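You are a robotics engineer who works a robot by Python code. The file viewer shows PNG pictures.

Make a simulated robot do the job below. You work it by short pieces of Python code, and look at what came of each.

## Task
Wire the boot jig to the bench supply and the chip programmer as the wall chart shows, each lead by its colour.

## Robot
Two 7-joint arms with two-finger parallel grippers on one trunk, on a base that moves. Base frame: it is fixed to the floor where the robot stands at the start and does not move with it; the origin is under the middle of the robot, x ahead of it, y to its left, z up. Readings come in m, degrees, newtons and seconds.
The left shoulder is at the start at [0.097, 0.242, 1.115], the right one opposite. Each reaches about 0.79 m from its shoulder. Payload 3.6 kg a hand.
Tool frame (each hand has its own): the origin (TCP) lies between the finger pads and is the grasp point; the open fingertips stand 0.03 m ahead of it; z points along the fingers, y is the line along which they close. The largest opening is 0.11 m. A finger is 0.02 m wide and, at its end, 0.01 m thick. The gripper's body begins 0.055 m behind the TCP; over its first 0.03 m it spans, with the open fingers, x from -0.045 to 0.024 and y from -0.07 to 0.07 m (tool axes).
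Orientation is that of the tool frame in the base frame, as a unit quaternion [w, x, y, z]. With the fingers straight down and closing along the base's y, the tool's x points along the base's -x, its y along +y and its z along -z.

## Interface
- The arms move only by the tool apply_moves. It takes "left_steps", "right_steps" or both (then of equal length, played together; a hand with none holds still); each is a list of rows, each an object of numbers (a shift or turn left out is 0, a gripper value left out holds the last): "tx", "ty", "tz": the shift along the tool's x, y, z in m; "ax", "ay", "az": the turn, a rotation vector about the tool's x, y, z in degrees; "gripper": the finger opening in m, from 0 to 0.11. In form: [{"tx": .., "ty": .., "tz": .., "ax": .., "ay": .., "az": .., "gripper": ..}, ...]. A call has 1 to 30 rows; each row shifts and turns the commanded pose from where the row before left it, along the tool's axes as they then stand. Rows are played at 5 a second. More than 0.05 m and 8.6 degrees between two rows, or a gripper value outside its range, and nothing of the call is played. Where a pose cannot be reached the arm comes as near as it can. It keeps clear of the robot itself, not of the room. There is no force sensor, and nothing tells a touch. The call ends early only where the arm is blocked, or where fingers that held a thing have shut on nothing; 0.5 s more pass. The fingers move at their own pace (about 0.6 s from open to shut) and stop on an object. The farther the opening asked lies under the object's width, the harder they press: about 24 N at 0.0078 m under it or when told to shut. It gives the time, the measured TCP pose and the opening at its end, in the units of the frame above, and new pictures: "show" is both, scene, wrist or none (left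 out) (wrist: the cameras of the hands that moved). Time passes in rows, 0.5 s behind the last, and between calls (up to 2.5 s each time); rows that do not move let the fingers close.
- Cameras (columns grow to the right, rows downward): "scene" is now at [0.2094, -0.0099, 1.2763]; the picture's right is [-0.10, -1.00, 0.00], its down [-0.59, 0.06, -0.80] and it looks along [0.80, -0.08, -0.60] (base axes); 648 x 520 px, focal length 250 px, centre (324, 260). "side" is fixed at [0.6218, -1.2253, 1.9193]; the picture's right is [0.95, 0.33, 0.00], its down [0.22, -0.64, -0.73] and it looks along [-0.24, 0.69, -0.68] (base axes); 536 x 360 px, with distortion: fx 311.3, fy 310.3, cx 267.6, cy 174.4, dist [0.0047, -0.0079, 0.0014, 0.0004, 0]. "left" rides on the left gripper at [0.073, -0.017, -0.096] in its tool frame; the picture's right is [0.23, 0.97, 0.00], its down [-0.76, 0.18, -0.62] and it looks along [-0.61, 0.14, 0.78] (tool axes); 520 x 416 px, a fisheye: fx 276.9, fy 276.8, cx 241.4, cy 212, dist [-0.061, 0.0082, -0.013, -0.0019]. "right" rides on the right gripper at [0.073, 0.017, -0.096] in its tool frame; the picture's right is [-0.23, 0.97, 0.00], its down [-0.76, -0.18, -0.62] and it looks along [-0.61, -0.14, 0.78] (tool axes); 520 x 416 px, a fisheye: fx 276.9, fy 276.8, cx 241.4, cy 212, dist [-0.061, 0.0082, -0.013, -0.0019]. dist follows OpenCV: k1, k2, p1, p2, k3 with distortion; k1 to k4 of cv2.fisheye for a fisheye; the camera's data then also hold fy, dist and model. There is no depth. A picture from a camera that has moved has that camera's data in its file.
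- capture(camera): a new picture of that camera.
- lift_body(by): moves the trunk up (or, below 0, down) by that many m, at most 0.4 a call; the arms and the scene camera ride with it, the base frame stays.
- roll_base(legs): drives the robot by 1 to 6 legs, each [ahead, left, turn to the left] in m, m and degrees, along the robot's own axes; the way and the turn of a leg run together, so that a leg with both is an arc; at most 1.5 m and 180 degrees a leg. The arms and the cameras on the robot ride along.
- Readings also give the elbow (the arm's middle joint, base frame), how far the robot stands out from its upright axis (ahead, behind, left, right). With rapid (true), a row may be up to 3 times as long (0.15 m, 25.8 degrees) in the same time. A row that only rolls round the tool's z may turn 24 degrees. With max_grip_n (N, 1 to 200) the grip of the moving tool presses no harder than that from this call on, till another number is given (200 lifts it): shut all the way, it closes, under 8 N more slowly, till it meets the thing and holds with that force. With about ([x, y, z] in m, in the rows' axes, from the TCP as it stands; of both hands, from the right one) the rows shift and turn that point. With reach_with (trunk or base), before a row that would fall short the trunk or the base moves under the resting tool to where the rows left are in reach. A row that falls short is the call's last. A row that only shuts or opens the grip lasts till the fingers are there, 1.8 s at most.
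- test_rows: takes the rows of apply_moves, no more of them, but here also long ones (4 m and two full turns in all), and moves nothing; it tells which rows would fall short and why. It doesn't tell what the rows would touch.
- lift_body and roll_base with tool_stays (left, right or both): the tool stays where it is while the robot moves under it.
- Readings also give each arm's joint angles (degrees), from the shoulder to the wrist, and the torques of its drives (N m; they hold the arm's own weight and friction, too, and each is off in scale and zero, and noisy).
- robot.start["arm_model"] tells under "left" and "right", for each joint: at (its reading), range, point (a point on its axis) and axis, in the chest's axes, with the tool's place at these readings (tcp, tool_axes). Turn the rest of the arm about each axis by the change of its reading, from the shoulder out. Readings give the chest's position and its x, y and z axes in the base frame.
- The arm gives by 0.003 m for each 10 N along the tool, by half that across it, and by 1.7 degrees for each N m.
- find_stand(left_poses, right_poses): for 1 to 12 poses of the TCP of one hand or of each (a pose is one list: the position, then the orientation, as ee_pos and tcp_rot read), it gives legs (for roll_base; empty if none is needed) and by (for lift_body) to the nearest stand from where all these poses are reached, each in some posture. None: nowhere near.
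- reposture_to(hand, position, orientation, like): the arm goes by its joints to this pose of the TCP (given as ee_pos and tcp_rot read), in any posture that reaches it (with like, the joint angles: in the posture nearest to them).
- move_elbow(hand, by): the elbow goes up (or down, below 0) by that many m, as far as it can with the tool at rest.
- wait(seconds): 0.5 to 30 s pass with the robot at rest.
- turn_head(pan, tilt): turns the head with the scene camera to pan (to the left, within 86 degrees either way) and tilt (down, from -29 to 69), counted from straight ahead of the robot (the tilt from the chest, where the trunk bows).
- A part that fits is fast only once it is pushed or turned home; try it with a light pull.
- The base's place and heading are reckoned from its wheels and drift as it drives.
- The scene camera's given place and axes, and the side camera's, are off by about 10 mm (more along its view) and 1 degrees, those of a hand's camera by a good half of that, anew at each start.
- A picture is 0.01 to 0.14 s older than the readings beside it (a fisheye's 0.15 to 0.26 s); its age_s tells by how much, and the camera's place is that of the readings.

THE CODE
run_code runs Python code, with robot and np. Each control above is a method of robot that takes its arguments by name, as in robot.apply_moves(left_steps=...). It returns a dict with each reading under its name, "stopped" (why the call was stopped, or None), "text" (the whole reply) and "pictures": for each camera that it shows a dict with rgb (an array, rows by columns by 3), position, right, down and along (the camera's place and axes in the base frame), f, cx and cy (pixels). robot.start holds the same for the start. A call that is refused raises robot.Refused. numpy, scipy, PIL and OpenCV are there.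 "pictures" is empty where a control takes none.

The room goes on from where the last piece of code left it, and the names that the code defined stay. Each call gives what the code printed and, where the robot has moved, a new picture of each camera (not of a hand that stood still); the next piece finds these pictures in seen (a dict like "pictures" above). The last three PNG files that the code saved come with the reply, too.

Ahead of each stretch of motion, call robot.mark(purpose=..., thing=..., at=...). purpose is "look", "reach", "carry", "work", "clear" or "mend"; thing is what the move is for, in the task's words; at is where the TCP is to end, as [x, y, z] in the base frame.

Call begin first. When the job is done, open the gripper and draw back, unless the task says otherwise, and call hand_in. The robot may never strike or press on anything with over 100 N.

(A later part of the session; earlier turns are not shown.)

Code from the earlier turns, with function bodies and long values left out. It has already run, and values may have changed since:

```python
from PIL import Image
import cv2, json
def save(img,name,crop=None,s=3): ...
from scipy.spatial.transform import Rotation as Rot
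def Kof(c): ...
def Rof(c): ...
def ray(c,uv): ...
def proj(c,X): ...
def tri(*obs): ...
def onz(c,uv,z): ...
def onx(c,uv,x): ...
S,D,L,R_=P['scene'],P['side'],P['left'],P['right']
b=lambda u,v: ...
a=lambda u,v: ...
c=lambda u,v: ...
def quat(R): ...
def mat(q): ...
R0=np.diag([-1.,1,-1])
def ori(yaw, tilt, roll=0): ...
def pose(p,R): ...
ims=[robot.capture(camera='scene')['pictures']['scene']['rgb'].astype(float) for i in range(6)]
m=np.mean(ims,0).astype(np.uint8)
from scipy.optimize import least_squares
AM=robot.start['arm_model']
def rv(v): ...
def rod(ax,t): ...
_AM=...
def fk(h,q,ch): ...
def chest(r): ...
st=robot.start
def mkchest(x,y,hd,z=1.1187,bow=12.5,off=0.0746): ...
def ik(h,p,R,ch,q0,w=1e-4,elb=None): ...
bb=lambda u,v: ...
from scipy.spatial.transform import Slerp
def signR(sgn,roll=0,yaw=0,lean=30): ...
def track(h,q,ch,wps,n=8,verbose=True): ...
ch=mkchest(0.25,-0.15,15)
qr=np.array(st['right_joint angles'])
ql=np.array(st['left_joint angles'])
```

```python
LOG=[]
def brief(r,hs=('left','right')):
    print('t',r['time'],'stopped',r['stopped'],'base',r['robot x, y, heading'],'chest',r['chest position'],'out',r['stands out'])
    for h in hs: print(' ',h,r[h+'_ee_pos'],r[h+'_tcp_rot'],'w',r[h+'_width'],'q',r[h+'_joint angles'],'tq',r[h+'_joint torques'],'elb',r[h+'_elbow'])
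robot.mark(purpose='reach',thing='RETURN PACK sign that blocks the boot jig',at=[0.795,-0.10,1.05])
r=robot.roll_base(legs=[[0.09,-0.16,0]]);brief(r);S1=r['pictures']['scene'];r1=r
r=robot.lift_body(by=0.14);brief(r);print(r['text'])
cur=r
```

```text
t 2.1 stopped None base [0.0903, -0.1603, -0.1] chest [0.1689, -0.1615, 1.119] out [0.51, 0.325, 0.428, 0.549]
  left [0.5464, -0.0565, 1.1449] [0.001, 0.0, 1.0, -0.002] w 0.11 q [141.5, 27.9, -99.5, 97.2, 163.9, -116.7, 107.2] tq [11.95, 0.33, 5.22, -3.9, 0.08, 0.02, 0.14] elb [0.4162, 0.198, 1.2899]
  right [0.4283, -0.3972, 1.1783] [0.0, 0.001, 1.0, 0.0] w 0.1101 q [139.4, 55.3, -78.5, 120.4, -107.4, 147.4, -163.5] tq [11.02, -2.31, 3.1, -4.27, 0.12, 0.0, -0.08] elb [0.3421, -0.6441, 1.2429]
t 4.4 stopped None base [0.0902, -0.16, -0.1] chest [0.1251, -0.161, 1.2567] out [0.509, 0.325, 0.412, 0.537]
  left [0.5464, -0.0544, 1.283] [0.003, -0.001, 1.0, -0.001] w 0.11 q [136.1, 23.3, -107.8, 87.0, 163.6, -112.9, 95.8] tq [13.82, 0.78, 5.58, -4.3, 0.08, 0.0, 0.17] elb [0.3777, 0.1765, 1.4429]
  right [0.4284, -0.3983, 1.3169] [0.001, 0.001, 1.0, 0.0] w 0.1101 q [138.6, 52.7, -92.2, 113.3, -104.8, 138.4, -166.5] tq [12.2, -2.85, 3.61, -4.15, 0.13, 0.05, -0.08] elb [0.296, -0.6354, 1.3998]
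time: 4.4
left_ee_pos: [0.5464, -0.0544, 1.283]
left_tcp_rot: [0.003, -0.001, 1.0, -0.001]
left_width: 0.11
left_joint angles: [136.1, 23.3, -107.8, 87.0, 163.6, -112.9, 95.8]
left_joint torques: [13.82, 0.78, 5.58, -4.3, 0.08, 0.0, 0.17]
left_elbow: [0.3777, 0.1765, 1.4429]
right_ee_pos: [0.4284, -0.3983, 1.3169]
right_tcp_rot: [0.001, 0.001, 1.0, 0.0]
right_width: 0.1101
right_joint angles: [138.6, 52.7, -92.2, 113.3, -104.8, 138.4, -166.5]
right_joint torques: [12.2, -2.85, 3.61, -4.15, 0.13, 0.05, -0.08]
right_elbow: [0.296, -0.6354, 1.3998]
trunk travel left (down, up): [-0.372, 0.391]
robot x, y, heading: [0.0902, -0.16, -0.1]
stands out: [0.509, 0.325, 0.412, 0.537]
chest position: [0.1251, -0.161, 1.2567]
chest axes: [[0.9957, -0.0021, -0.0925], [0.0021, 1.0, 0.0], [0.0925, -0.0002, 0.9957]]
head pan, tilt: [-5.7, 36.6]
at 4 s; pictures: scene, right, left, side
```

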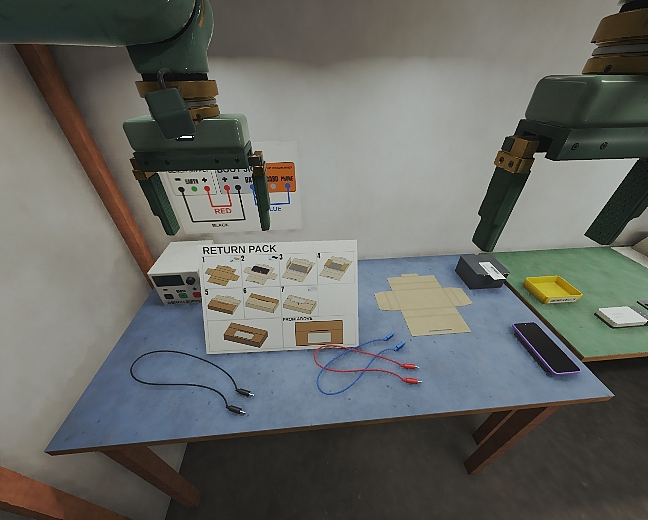

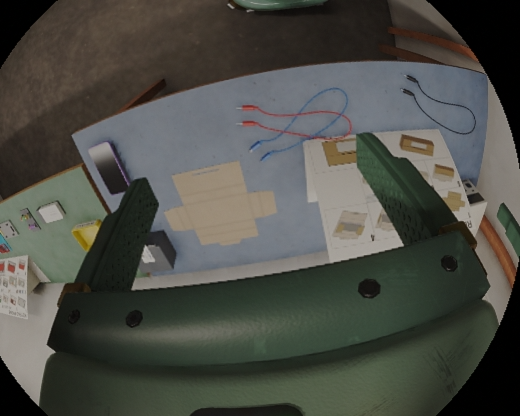

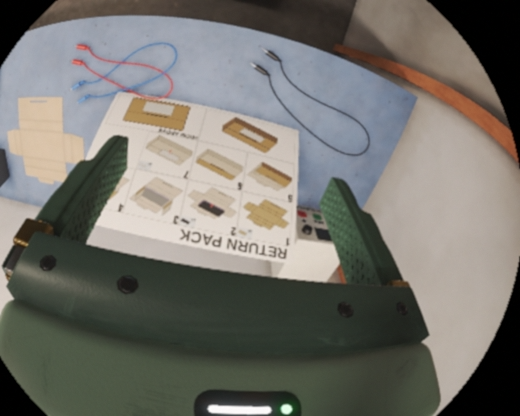

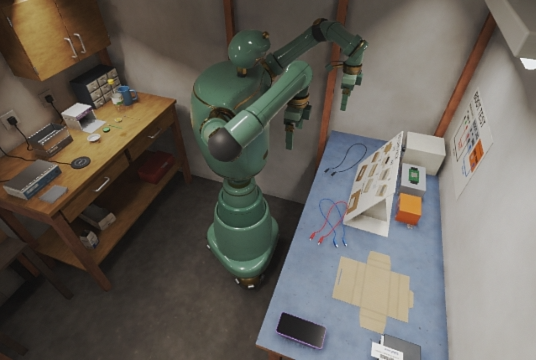

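```python
def grab(cam,n=4):
    rs=[robot.capture(camera=cam) for i in range(n)]
    c=dict(rs[-1]['pictures'][cam]);c['rgb']=np.clip(np.mean([x['pictures'][cam]['rgb'].astype(float) for x in rs],0)+.5,0,255).astype(np.uint8)
    c['cam']=cam;c['rd']={k:v for k,v in rs[-1].items() if k not in('pictures','text')}
    return c
from PIL import ImageDraw
def zoom(img,name,crop,s=4,pts=None,gain=1.0,grid=10,lines=None):
    a=img['rgb'] if isinstance(img,dict) else img
    crop=[int(x) for x in crop];crop[0]=max(0,crop[0]);crop[1]=max(0,crop[1])
    a=a[crop[1]:crop[3],crop[0]:crop[2]]
    if gain!=1: a=(255*(a/255.)**(1/gain)).astype(np.uint8)
    a=cv2.resize(np.ascontiguousarray(a),None,fx=s,fy=s,interpolation=cv2.INTER_CUBIC)
    im=Image.fromarray(a);d=ImageDraw.Draw(im)
    T=lambda u,v:((u-crop[0]+.5)*s-.5,(v-crop[1]+.5)*s-.5)
    if pts is not None:
        for p in pts:
            x,y=T(*p);d.line([x-4,y,x+4,y],fill=(255,255,0));d.line([x,y-4,x,y+4],fill=(255,255,0))
    if lines is not None:
        for l in lines: d.line([T(*p) for p in l],fill=(0,255,255))
    im.save(name)
    return lambda u,v:(crop[0]+(u+.5)/s-.5,crop[1]+(v+.5)/s-.5)
S2,L2,R2,D2=grab('scene'),grab('left'),grab('right'),grab('side')
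print(S2['rd'])
za=zoom(S2,'a.png',(130,130,530,430),3.5)
zb=zoom(R2,'b.png',(60,50,500,290),3.2,gain=1.3)
zc=zoom(L2,'c.png',(0,20,430,290),3.2)
```

```text
{'stopped': None, 'taken': ''}
at 4 s; pictures: a.png, b.png, c.png
```

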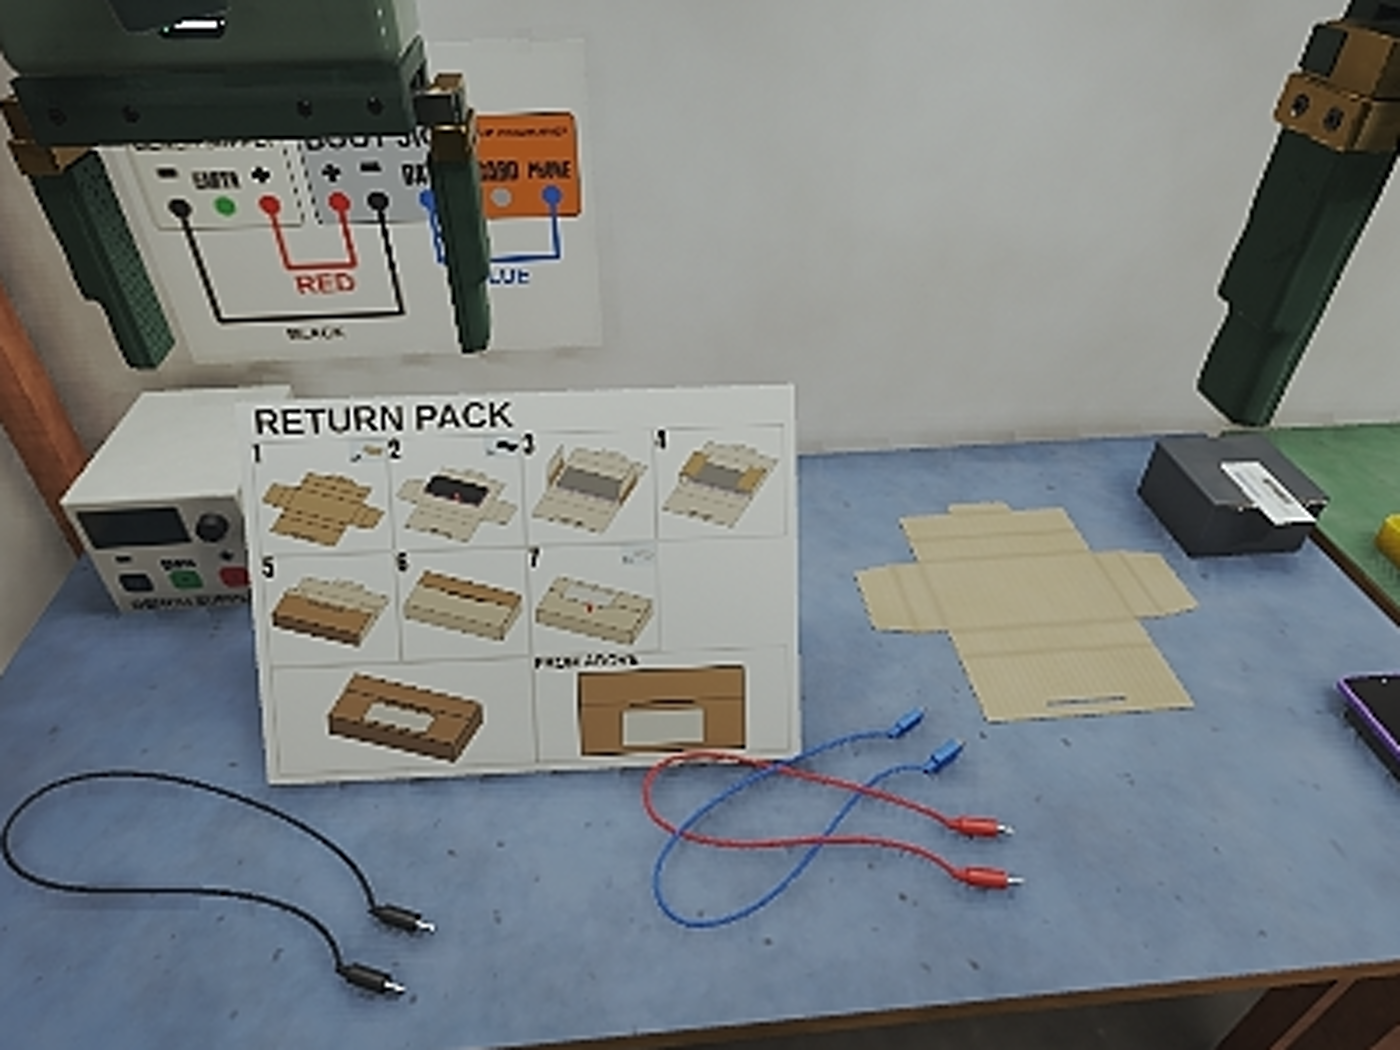

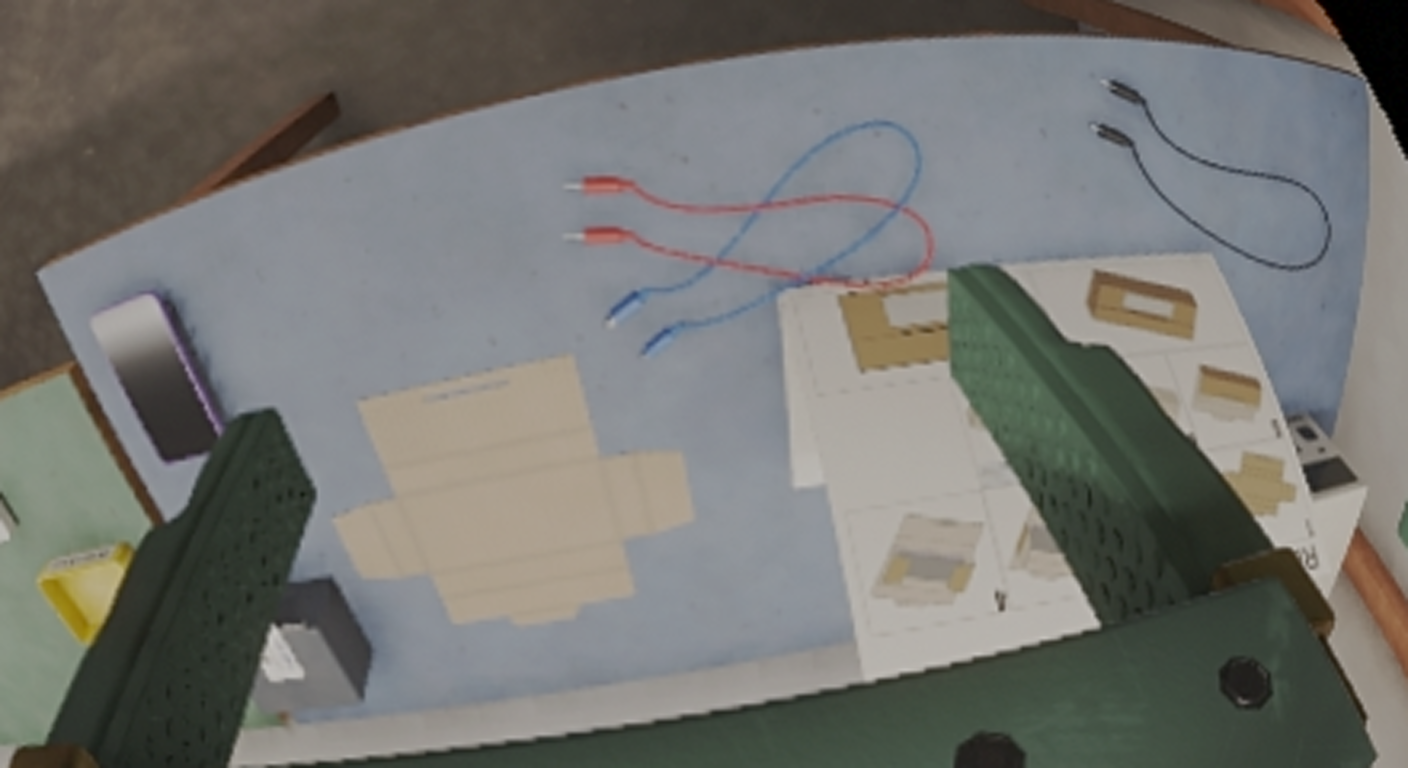

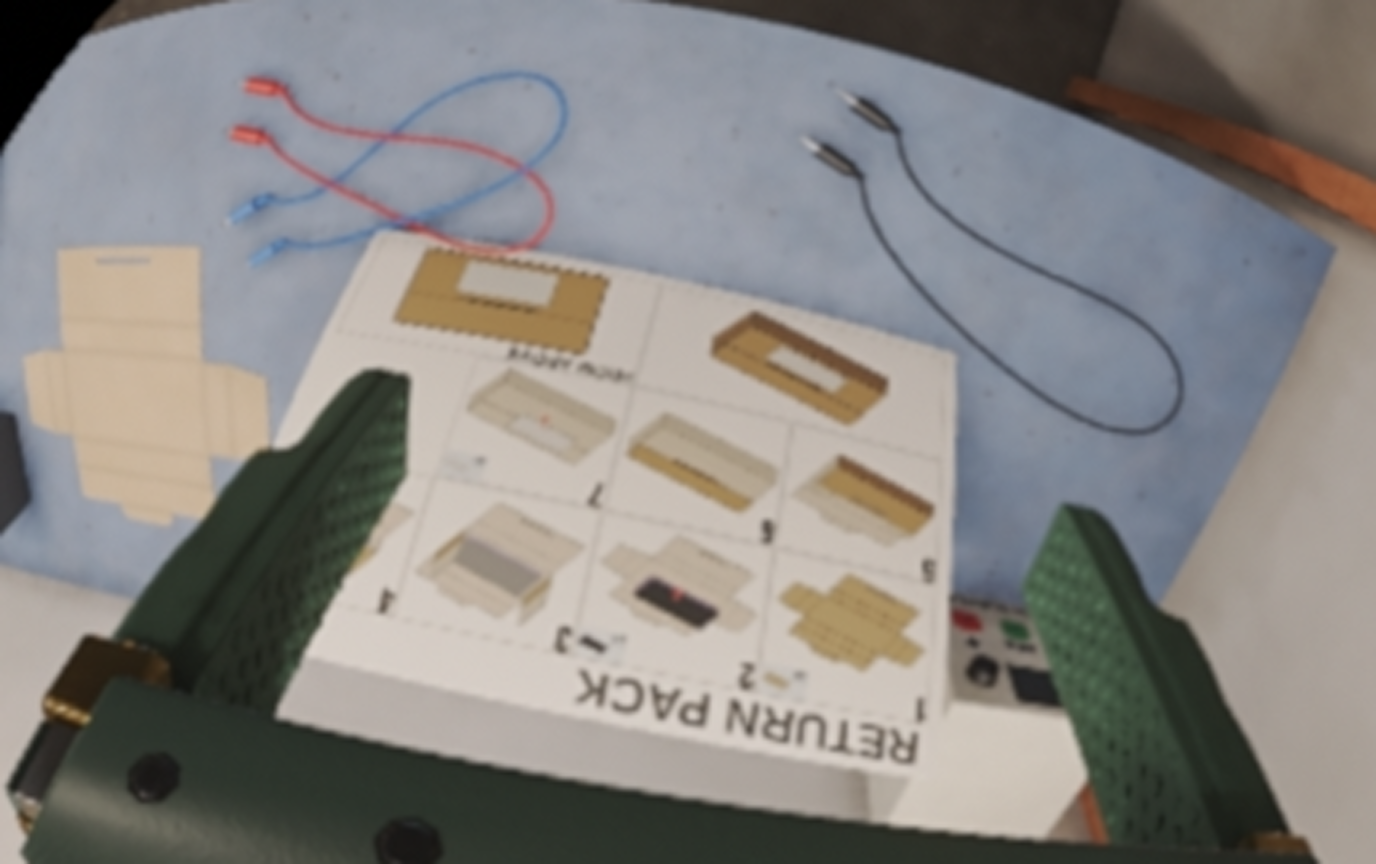

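```python
cR=lambda u,v:((u+.5)/3-.5,100+(v+.5)/3-.5)
b2=lambda u,v:(250+(u+.5)/4-.5,180+(v+.5)/4-.5)
a2=lambda u,v:(400+(u+.5)/4-.5,180+(v+.5)/4-.5)
V={'S0':(S,'scene',0),'R0':(R_,'right',0),'L0':(L,'left',0),'D':(D,'side',None),'S2':(S2,'scene',1),'R2':(R2,'right',1),'L2':(L2,'left',1)}
OBS={
'sTR':{'S0':a(1012,445),'D':b(524,568),'S2':za(794,384)},
'sTL':{'D':b(565,254),'S2':za(236,403)},
'sBR':{'S0':a(1005,913),'D':b(268,718),'S2':za(801,752),'R2':zb(778,291),'L2':zc(380,233),'R0':cR(743,358)},
'sBL':{'S0':a(360,938),'S2':za(268,784),'R2':zb(1213,254),'L2':zc(955,353),'L0':(216,182)},
'sBack':{'D':b(488,783),'R2':zb(793,488)},
'tFL':{'S0':(101,394),'D':b(212,254),'S2':(44,452),'L2':zc(1336,248),'L0':(381.5,127)},
'tFR':{'S2':(614,396),'R2':zb(37,272),'R0':cR(87,308),'D':b2(24,655)},
'c1':{'S0':a2(302,437),'D':b(258,882),'S2':za(987,721),'R2':zb(573,355),'L2':zc(200,247),'R0':cR(546,411)},
'c5':{'D':b(214,1085),'S2':za(1194,707),'R2':zb(358,402),'L2':zc(58,249)},
'c3':{'S0':a2(98,290),'D':b(498,878),'S2':za(855,572),'R2':zb(694,519)},
'c4':{'S0':a2(137,238),'D':b(598,982),'S2':za(899,517),'R2':zb(634,595)},
'c6':{'S0':a2(332,229),'S2':za(1063,508),'R2':zb(452,624),'L2':zc(84,496),'D':b2(632,569)},
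'red1':{'S0':c(1310,275),'D':b(112,780),'S2':za(986,878),'R2':zb(603,184),'L2':zc(262,86),'R0':cR(546,265)},
'red2':{'S0':c(1282,222),'D':b(153,802),'S2':za(978,826),'R2':zb(603,235),'L2':zc(247,134),'R0':cR(554,311)},
'blk1':{'S0':c(567,378),'D':b(184,453),'S2':za(366,979),'R2':zb(1124,91),'L2':zc(872,113)},
'blk2':{'S0':c(590,315),'D':b(219,468),'S2':za(399,918),'R2':zb(1113,135),'L2':zc(837,160)},
'supTLF':{'S0':a(86,616),'D':b(586,260),'S2':za(63,503)},
'supTLB':{'S0':a(156,516),'D':b(770,290),'S2':za(144,392)},
'green':{'S0':a(222,725),'S2':za(185,580),'L2':zc(1016,629)},
'arrow2':{'S0':a(598,581),'S2':za(458,496),'L2':zc(677,594)},
'arrow7':{'S0':a(754,722),'S2':za(590,608),'L2':zc(546,420)},
}
def corr(c,e,be=None):
    R=Rof(c);p=np.array(c['position'])+R@e[:3];R=R@rv(e[3:])
    if be is not None:
        Rz=rv([0,0,be[2]]);o=np.array([0.15,-0.1,0]);p=Rz@(p-o)+o+[be[0],be[1],0];R=Rz@R
    d=dict(c);d.update(position=p,right=R[:,0],down=R[:,1],along=R[:,2]);return d
CAMS=['scene','side','left','right']
def BA(V,OBS,ref,sig=0.6):
    names=list(OBS);X0=np.array([tri(*[(V[k][0],uv) for k,uv in OBS[n].items()])[0] for n in names])
    stands=sorted({v[2] for v in V.values() if v[2] is not None and v[2]!=ref})
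    def un(x): return {k:x[6*i:6*i+6] for i,k in enumerate(CAMS)},{s:x[24+3*i:27+3*i] for i,s in enumerate(stands)},x[24+3*len(stands):].reshape(-1,3)
    def f(x):
        E,B,X=un(x);r=[]
        for k,(c_,cn,s) in V.items():
            idx=[i for i,n in enumerate(names) if k in OBS[n]]
            if not idx: continue
            r.append(((proj(corr(c_,E[cn],B.get(s)),X[idx])-np.array([OBS[names[i]][k] for i in idx]))/sig).ravel())
        for k in CAMS:
            s=1 if k in('scene','side') else .55
            r.append(E[k]/(s*np.array([.007,.007,.012,.012,.012,.012])))
        for s in stands: r.append(B[s]/[.004,.004,.006])
        return np.concatenate(r)
    s=least_squares(f,np.concatenate([np.zeros(24+3*len(stands)),X0.ravel()]),loss='soft_l1',x_scale=0.01)
    E,B,X=un(s.x);print('rms',np.sqrt(np.mean(s.fun**2)),np.abs(s.fun).max());return E,B,dict(zip(names,X))
E,B,X=BA(V,OBS,1)
for k in E: print(k,E[k][:3]*1000,np.degrees(E[k][3:]))
print(B)
for k in X: print(k,X[k])
```

```text
rms 0.45969791162970153 2.2574069021463545
scene [-1.4919  1.9469 -3.7661] [ 0.0161 -0.4041 -0.1036]
side [ 1.7579 -2.2742 10.1617] [-0.6197 -0.3554 -0.0066]
left [ 1.827   0.0492 -1.5349] [-0.1286  0.8536  0.426 ]
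right [-4.3497  1.3923  4.022 ] [ 0.0187 -0.2266  0.2375]
{0: array([ 0.0008, -0.    , -0.0002])}
sTR [ 0.802  -0.3109  1.0613]
sTL [0.8163 0.1106 1.0623]
sBR [ 0.651  -0.3034  0.8034]
sBL [0.6639 0.1162 0.8056]
sBack [ 0.8398 -0.311   0.8022]
tFL [0.4707 0.3906 0.7957]
tFR [ 0.4595 -0.8895  0.7965]
c1 [ 0.6709 -0.4683  0.8005]
c5 [ 0.6686 -0.6497  0.8   ]
c3 [ 0.8548 -0.4021  0.8008]
c4 [ 0.9331 -0.4717  0.8002]
c6 [ 0.9307 -0.6542  0.8005]
red1 [ 0.5375 -0.4145  0.8064]
red2 [ 0.5765 -0.4232  0.8056]
blk1 [0.5122 0.0122 0.805 ]
blk2 [ 0.5503 -0.0016  0.8047]
supTLF [0.8682 0.3083 0.9377]
supTLB [1.0475 0.3091 0.9379]
green [0.8665 0.2372 0.8405]
arrow2 [ 0.7718 -0.0477  0.9957]
arrow7 [ 0.7215 -0.1425  0.9168]
at 4 s; pictures: none, as the robot has not moved
```

```python
zd=zoom(D2,'a.png',(180,130,320,300),6)
Dc=corr(D,E['side'])
ls=[]
for rad,z in[(0.12,0.78),(0.15,0.78),(0.17,0.6)]:
    t=np.linspace(-2,1,20);ls.append(proj(Dc,np.stack([0.09+rad*np.cos(t),-0.16+rad*np.sin(t),z+0*t],1)))
zd=zoom(D2,'a.png',(180,130,320,300),6,lines=ls)
qr=np.array(cur['right_joint angles']);ql=np.array(cur['left_joint angles'])
for bs in [(0.28,-0.16,15),(0.28,-0.10,20)]:
    ch=mkchest(*bs,z=1.2567,bow=5.3,off=0.035);print('BASE',bs)
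    sg,roll=1,0
    track('right',qr,ch,[('pre',[0.83,-0.1,1.105],signR(sg,roll)),('pick',[0.80,-0.1,1.05],signR(sg,roll)),('up',[0.80,-0.1,1.09],signR(sg,roll)),('ov',[0.86,-0.50,1.09],signR(sg,roll)),('pl',[0.86,-0.50,1.05],signR(sg,roll))])
    print('right plugs')
    track('right',qr,ch,[('blue',[0.65,-0.40,0.835],ori(-55,25)),('phone',[0.83,-0.17,0.865],ori(0,25)),('data',[0.83,0,0.865],ori(0,25)),('red',[0.55,-0.40,0.835],ori(-105,25)),('jig+',[0.83,0.09,0.865],ori(0,25)),('sup+',[0.83,0.19,0.865],ori(0,25))])
    print('left plugs')
    track('left',ql,ch,[('black',[0.53,0.02,0.835],ori(-115,25)),('sup-',[0.83,0.28,0.865],ori(0,25)),('jig-',[0.83,0.04,0.865],ori(0,25)),('red',[0.55,-0.36,0.835],ori(-105,25)),('jig+',[0.83,0.09,0.865],ori(0,25)),('sup+',[0.83,0.19,0.865],ori(0,25))])
S2c=corr(S2,E['scene'])
for n,uv in dict(pr1=(1190,556),pr2=(1138,490),pr3=(1300,551),ph=(1340,690),redloop=(700,755),redl2=(645,795)).items(): print(n,onz(S2c,za(*uv),0.80))
print('red on sign',tri((S2c,za(700,755)),(corr(R2,E['right']),zb(875,286)),(corr(L2,E['left']),zc(485,251))))
```

```text
BASE (0.28, -0.16, 15)
pre [  99.   -2. -103.   24. -113.  144. -104.] err 0.0001 elbow [ 0.69 -0.26  1.27] reach 0.599
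pick [  92.    8.  -93.   47. -113.  130.  -81.] err 0.0000 elbow [ 0.7  -0.31  1.24] reach 0.574
up [  97.    9.  -93.   47. -112.  134.  -83.] err 0.0000 elbow [ 0.7  -0.32  1.26] reach 0.573
ov [ 108.   48. -120.   47. -119.  143. -134.] err 0.0000 elbow [ 0.67 -0.53  1.29] reach 0.573
pl [ 102.   48. -116.   47. -118.  136. -130.] err 0.0000 elbow [ 0.67 -0.53  1.27] reach 0.574
right plugs
blue [  92.   45. -146.  125. -163.   85.  -34.] err 0.0088 elbow [ 0.67 -0.52  1.22] reach 0.330
phone [  96.   17. -136.   90. -138.   57.  -85.] err 0.0000 elbow [ 0.71 -0.37  1.24] reach 0.466
data [  87.  -10. -128.   53. -121.   63. -103.] err 0.0000 elbow [ 0.66 -0.23  1.19] reach 0.563
red [  82.   48. -138.  130. -151.   91.    8.] err 0.0000 elbow [ 0.66 -0.53  1.18] reach 0.309
jig+ [  70.  -22.  -91.   26. -154.   71. -124.] err 0.0235 elbow [ 0.6  -0.18  1.13] reach 0.598
sup+ [  69.  -22.  -90.   32. -155.   62. -117.] err 0.0913 elbow [ 0.6  -0.18  1.13] reach 0.593
left plugs
black [ 60.  42. -97. 112.  95. -70. -43.] err 0.0000 elbow [0.42 0.32 1.11] reach 0.385
sup- [ 70.  32. -85.  54.  87. -54.  25.] err 0.0000 elbow [0.48 0.29 1.14] reach 0.561
jig- [ 70.  14. -91.  68.  68. -67.  69.] err 0.0000 elbow [0.53 0.21 1.12] reach 0.529
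red [ 44. -22. -90.  66.  74. -79. -11.] err 0.0033 elbow [ 0.47 -0.01  1.04] reach 0.534
jig+ [ 53.  15. -59.  69.  57. -80.  53.] err 0.0000 elbow [0.49 0.21 1.06] reach 0.527
sup+ [ 54.  24. -56.  65.  64. -74.  39.] err 0.0000 elbow [0.47 0.25 1.07] reach 0.537
BASE (0.28, -0.1, 20)
pre [  99.   26.  -95.   58. -112.  136.  -85.] err 0.0000 elbow [ 0.73 -0.31  1.27] reach 0.552
pick [  91.   30.  -90.   70. -112.  127.  -73.] err 0.0000 elbow [ 0.73 -0.33  1.23] reach 0.526
up [  95.   30.  -90.   70. -111.  132.  -75.] err 0.0000 elbow [ 0.73 -0.33  1.26] reach 0.525
ov [ 112.   59. -125.   47. -125.  144. -144.] err 0.0000 elbow [ 0.67 -0.49  1.29] reach 0.574
pl [ 104.   59. -120.   46. -121.  137. -139.] err 0.0000 elbow [ 0.67 -0.49  1.27] reach 0.576
right plugs
blue [  92.   67. -146.  125. -163.   80.  -47.] err 0.0241 elbow [ 0.64 -0.53  1.22] reach 0.329
phone [ 100.   33. -141.  102. -147.   56.  -79.] err 0.0194 elbow [ 0.72 -0.36  1.25] reach 0.424
data [  93.    7. -131.   77. -130.   61.  -88.] err 0.0000 elbow [ 0.71 -0.22  1.22] reach 0.506
red [  83.   67. -145.  133. -160.   88.    3.] err 0.0000 elbow [ 0.63 -0.53  1.2 ] reach 0.294
jig+ [  85.   -7. -124.   52. -125.   66. -103.] err 0.0000 elbow [ 0.67 -0.15  1.18] reach 0.565
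sup+ [  70.  -22.  -90.   22. -153.   69. -122.] err 0.0313 elbow [ 0.6  -0.09  1.14] reach 0.600
left plugs
black [ 60.  27. -98. 107.  94. -74. -36.] err 0.0000 elbow [0.43 0.34 1.08] reach 0.405
sup- [ 69.  21. -82.  53.  79. -59.  32.] err 0.0000 elbow [0.48 0.32 1.12] reach 0.563
jig- [ 68.  -2. -88.  56.  66. -70.  67.] err 0.0000 elbow [0.52 0.2  1.11] reach 0.557
red [ 35. -22. -90.  70.  63. -71. -17.] err 0.0610 elbow [0.43 0.06 1.01] reach 0.526
jig+ [ 56.   1. -63.  60.  53. -79.  54.] err 0.0241 elbow [0.49 0.21 1.07] reach 0.550
sup+ [ 56.  11. -59.  60.  59. -75.  43.] err 0.0000 elbow [0.47 0.27 1.07] reach 0.549
pr1 [ 0.8456 -0.7504  0.8   ]
pr2 [ 0.9537 -0.7525  0.8   ]
pr3 [ 0.8417 -0.8673  0.8   ]
ph [ 0.672  -0.7853  0.8   ]
redloop [ 0.6611 -0.2237  0.8   ]
redl2 [ 0.6297 -0.1769  0.8   ]
red on sign (array([ 0.6608, -0.2233,  0.798 ]), [0.0015, 0.0008, 0.002])
at 4 s; pictures: a.png
```

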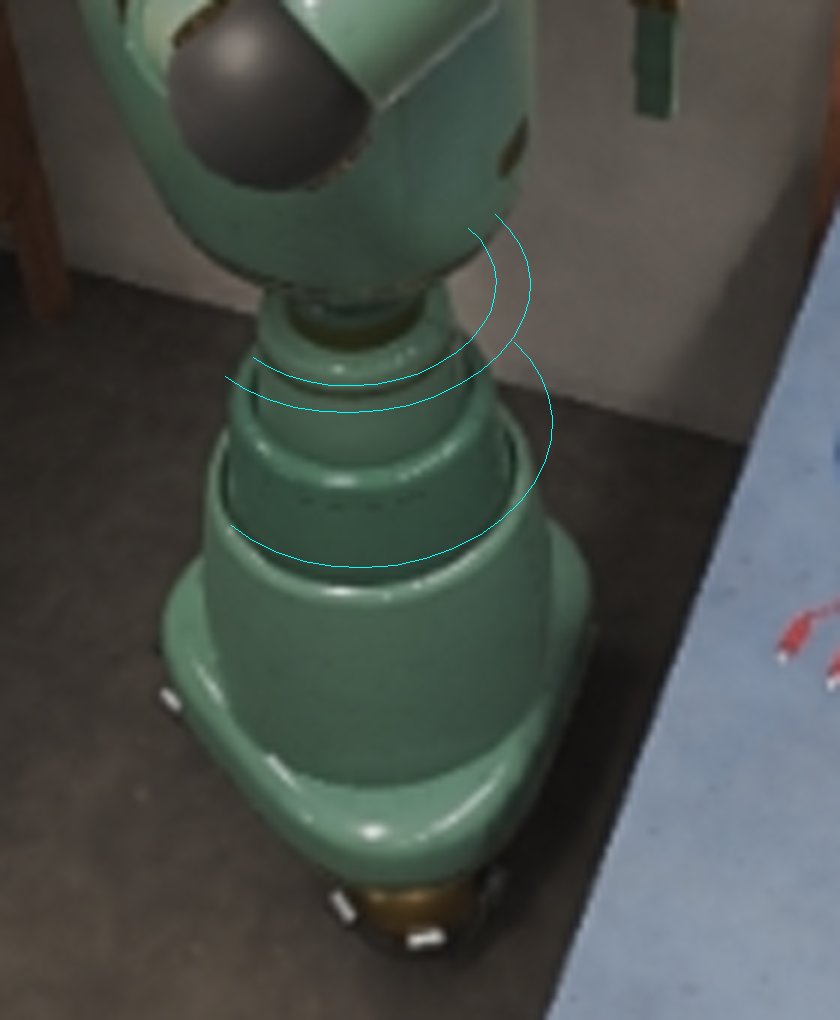

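```python
robot.mark(purpose='reach',thing='RETURN PACK sign that blocks the boot jig',at=[0.80,-0.10,1.05])
r=robot.roll_base(legs=[[0.218,-0.015,13]]);brief(r)
r=robot.turn_head(pan=-13,tilt=55);cur=r
S3,L3,R3=grab('scene'),grab('left'),grab('right')
za=zoom(S3,'a.png',(100,120,560,440),3)
zc=zoom(L3,'c.png',(60,0,440,290),3.2)
```

```text
t 7.9 stopped None base [0.3055, -0.1533, 13.0] chest [0.3415, -0.1435, 1.2586] out [0.509, 0.315, 0.412, 0.537]
  left [0.7283, 0.053, 1.2843] [0.003, -0.112, 0.994, -0.001] w 0.11 q [136.2, 23.2, -107.8, 86.8, 163.8, -113.0, 95.8] tq [13.25, 0.56, 5.04, -3.94, 0.07, 0.04, 0.09] elb [0.509, 0.2405, 1.4454]
  right [0.6895, -0.3067, 1.3167] [0.002, -0.111, 0.994, 0.0] w 0.1101 q [138.6, 52.7, -92.2, 113.2, -104.9, 138.4, -166.5] tq [11.71, -2.23, 3.52, -4.37, 0.13, -0.01, -0.09] elb [0.6144, -0.5651, 1.4004]
at 9 s; pictures: scene, right, left, side, a.png, c.png
```

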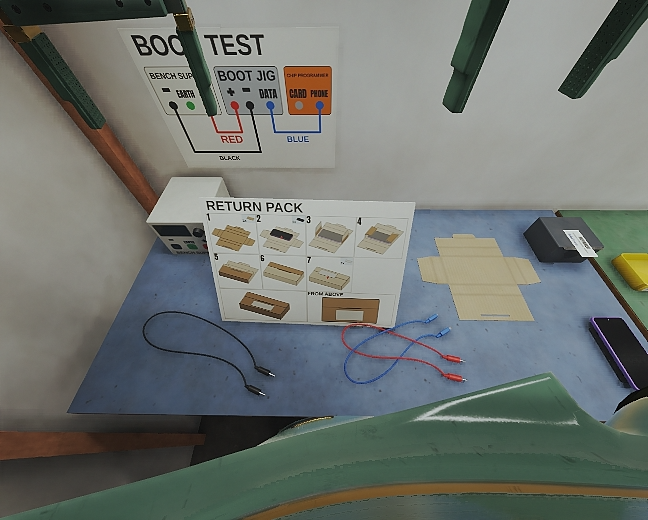

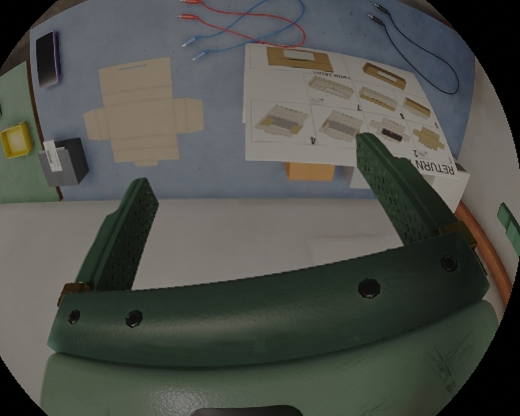

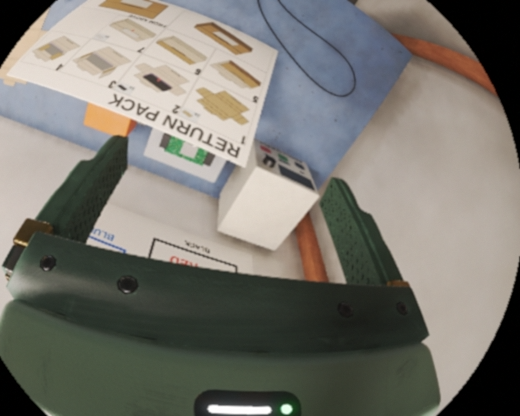

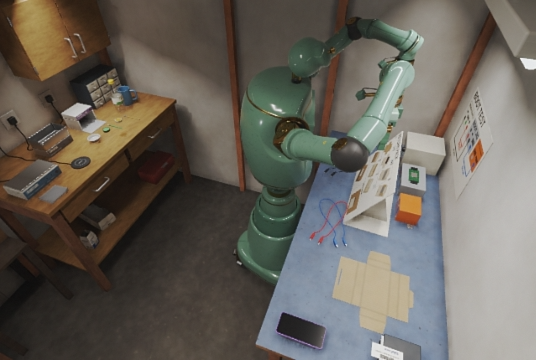

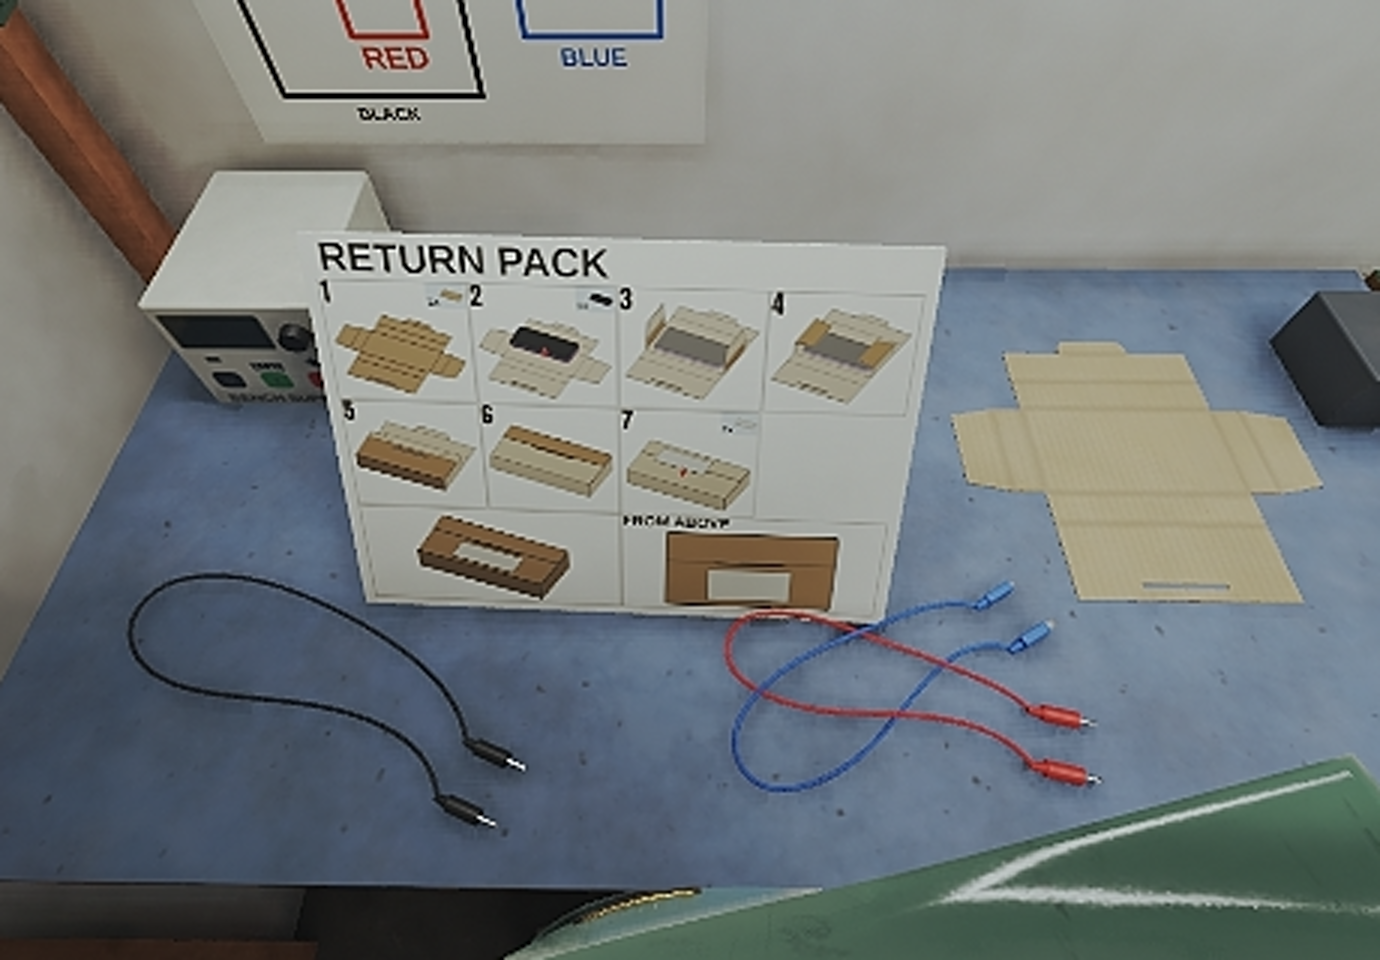

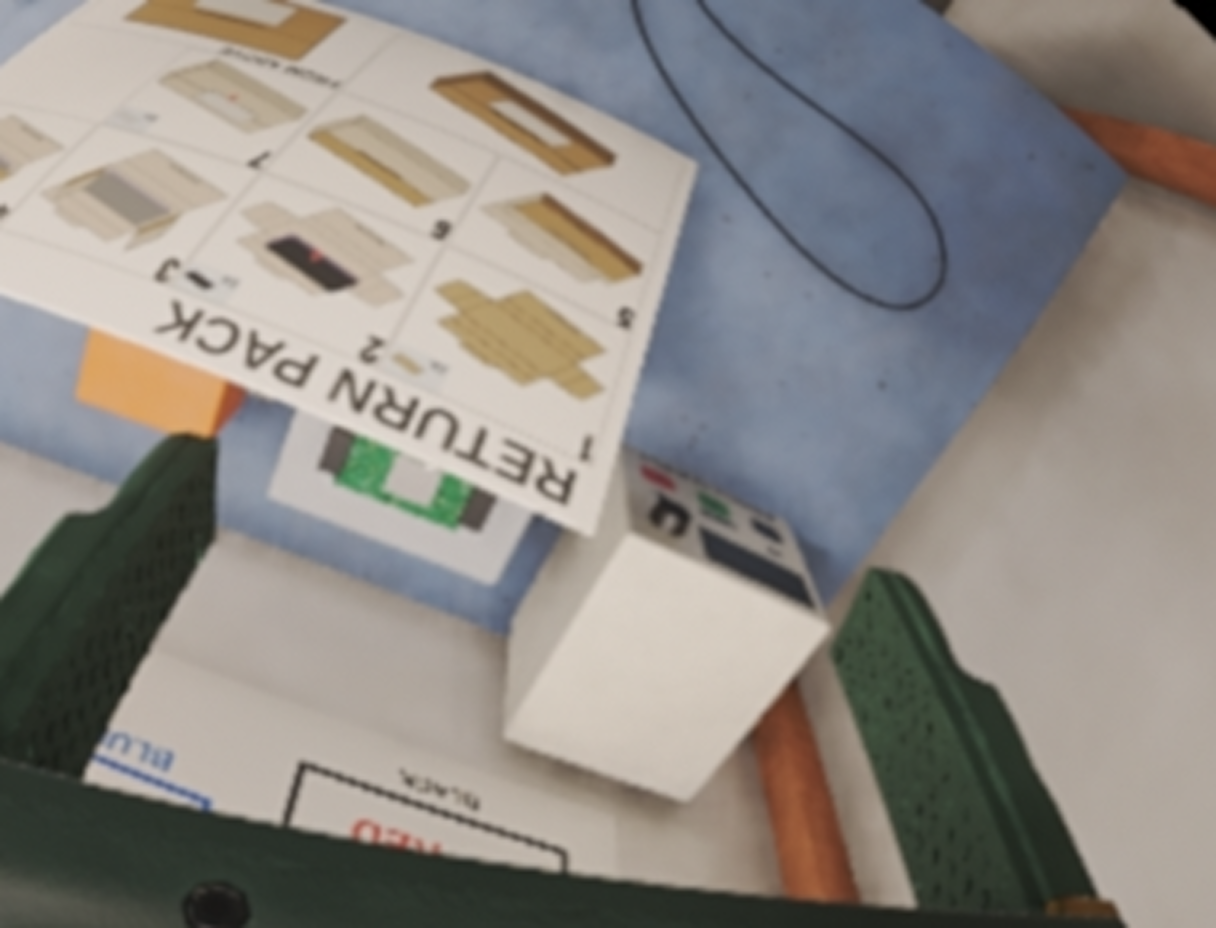

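```python
V.update({'S3':(S3,'scene',2),'L3':(L3,'left',2),'R3':(R3,'right',2)})
for n,uv in dict(sTR=(946,247),sTL=(299,231),sBR=(887,622),sBL=(367,602),c1=(1079,600),c5=(1303,602),c3=(950,413),c4=(1003,352),c6=(1183,353),red1=(1064,772),red2=(1061,716),blk1=(461,809),blk2=(490,754),supTLF=(139,305),supTLB=(215,171),green=(277,379),arrow2=(545,350),arrow7=(683,472)).items(): OBS[n]['S3']=za(*uv)
OBS['tFL']['S3']=(67,412.5)
for n,uv in dict(sTL=(595,534),sBL=(697,162),tFL=(1127,179),supTLF=(830,628),supTLB=(688,803),green=(713,503),arrow2=(316,256),arrow7=(233,98)).items(): OBS[n]['L3']=zc(*uv)
OBS['supTRB']={'S3':za(366,171),'L3':zc(503,735),'D':b(779,378)}
OBS['supTRF']={'L3':zc(631,531),'D':b(581,345)}
zb=zoom(R3,'b.png',(60,0,490,220),3.3,gain=1.3)
zoom(S3,'a.png',(330,300,475,395),9)
zoom(R3,'c.png',(170,0,330,80),8,gain=1.3)
```

```text
at 9 s; pictures: b.png, a.png, c.png
```

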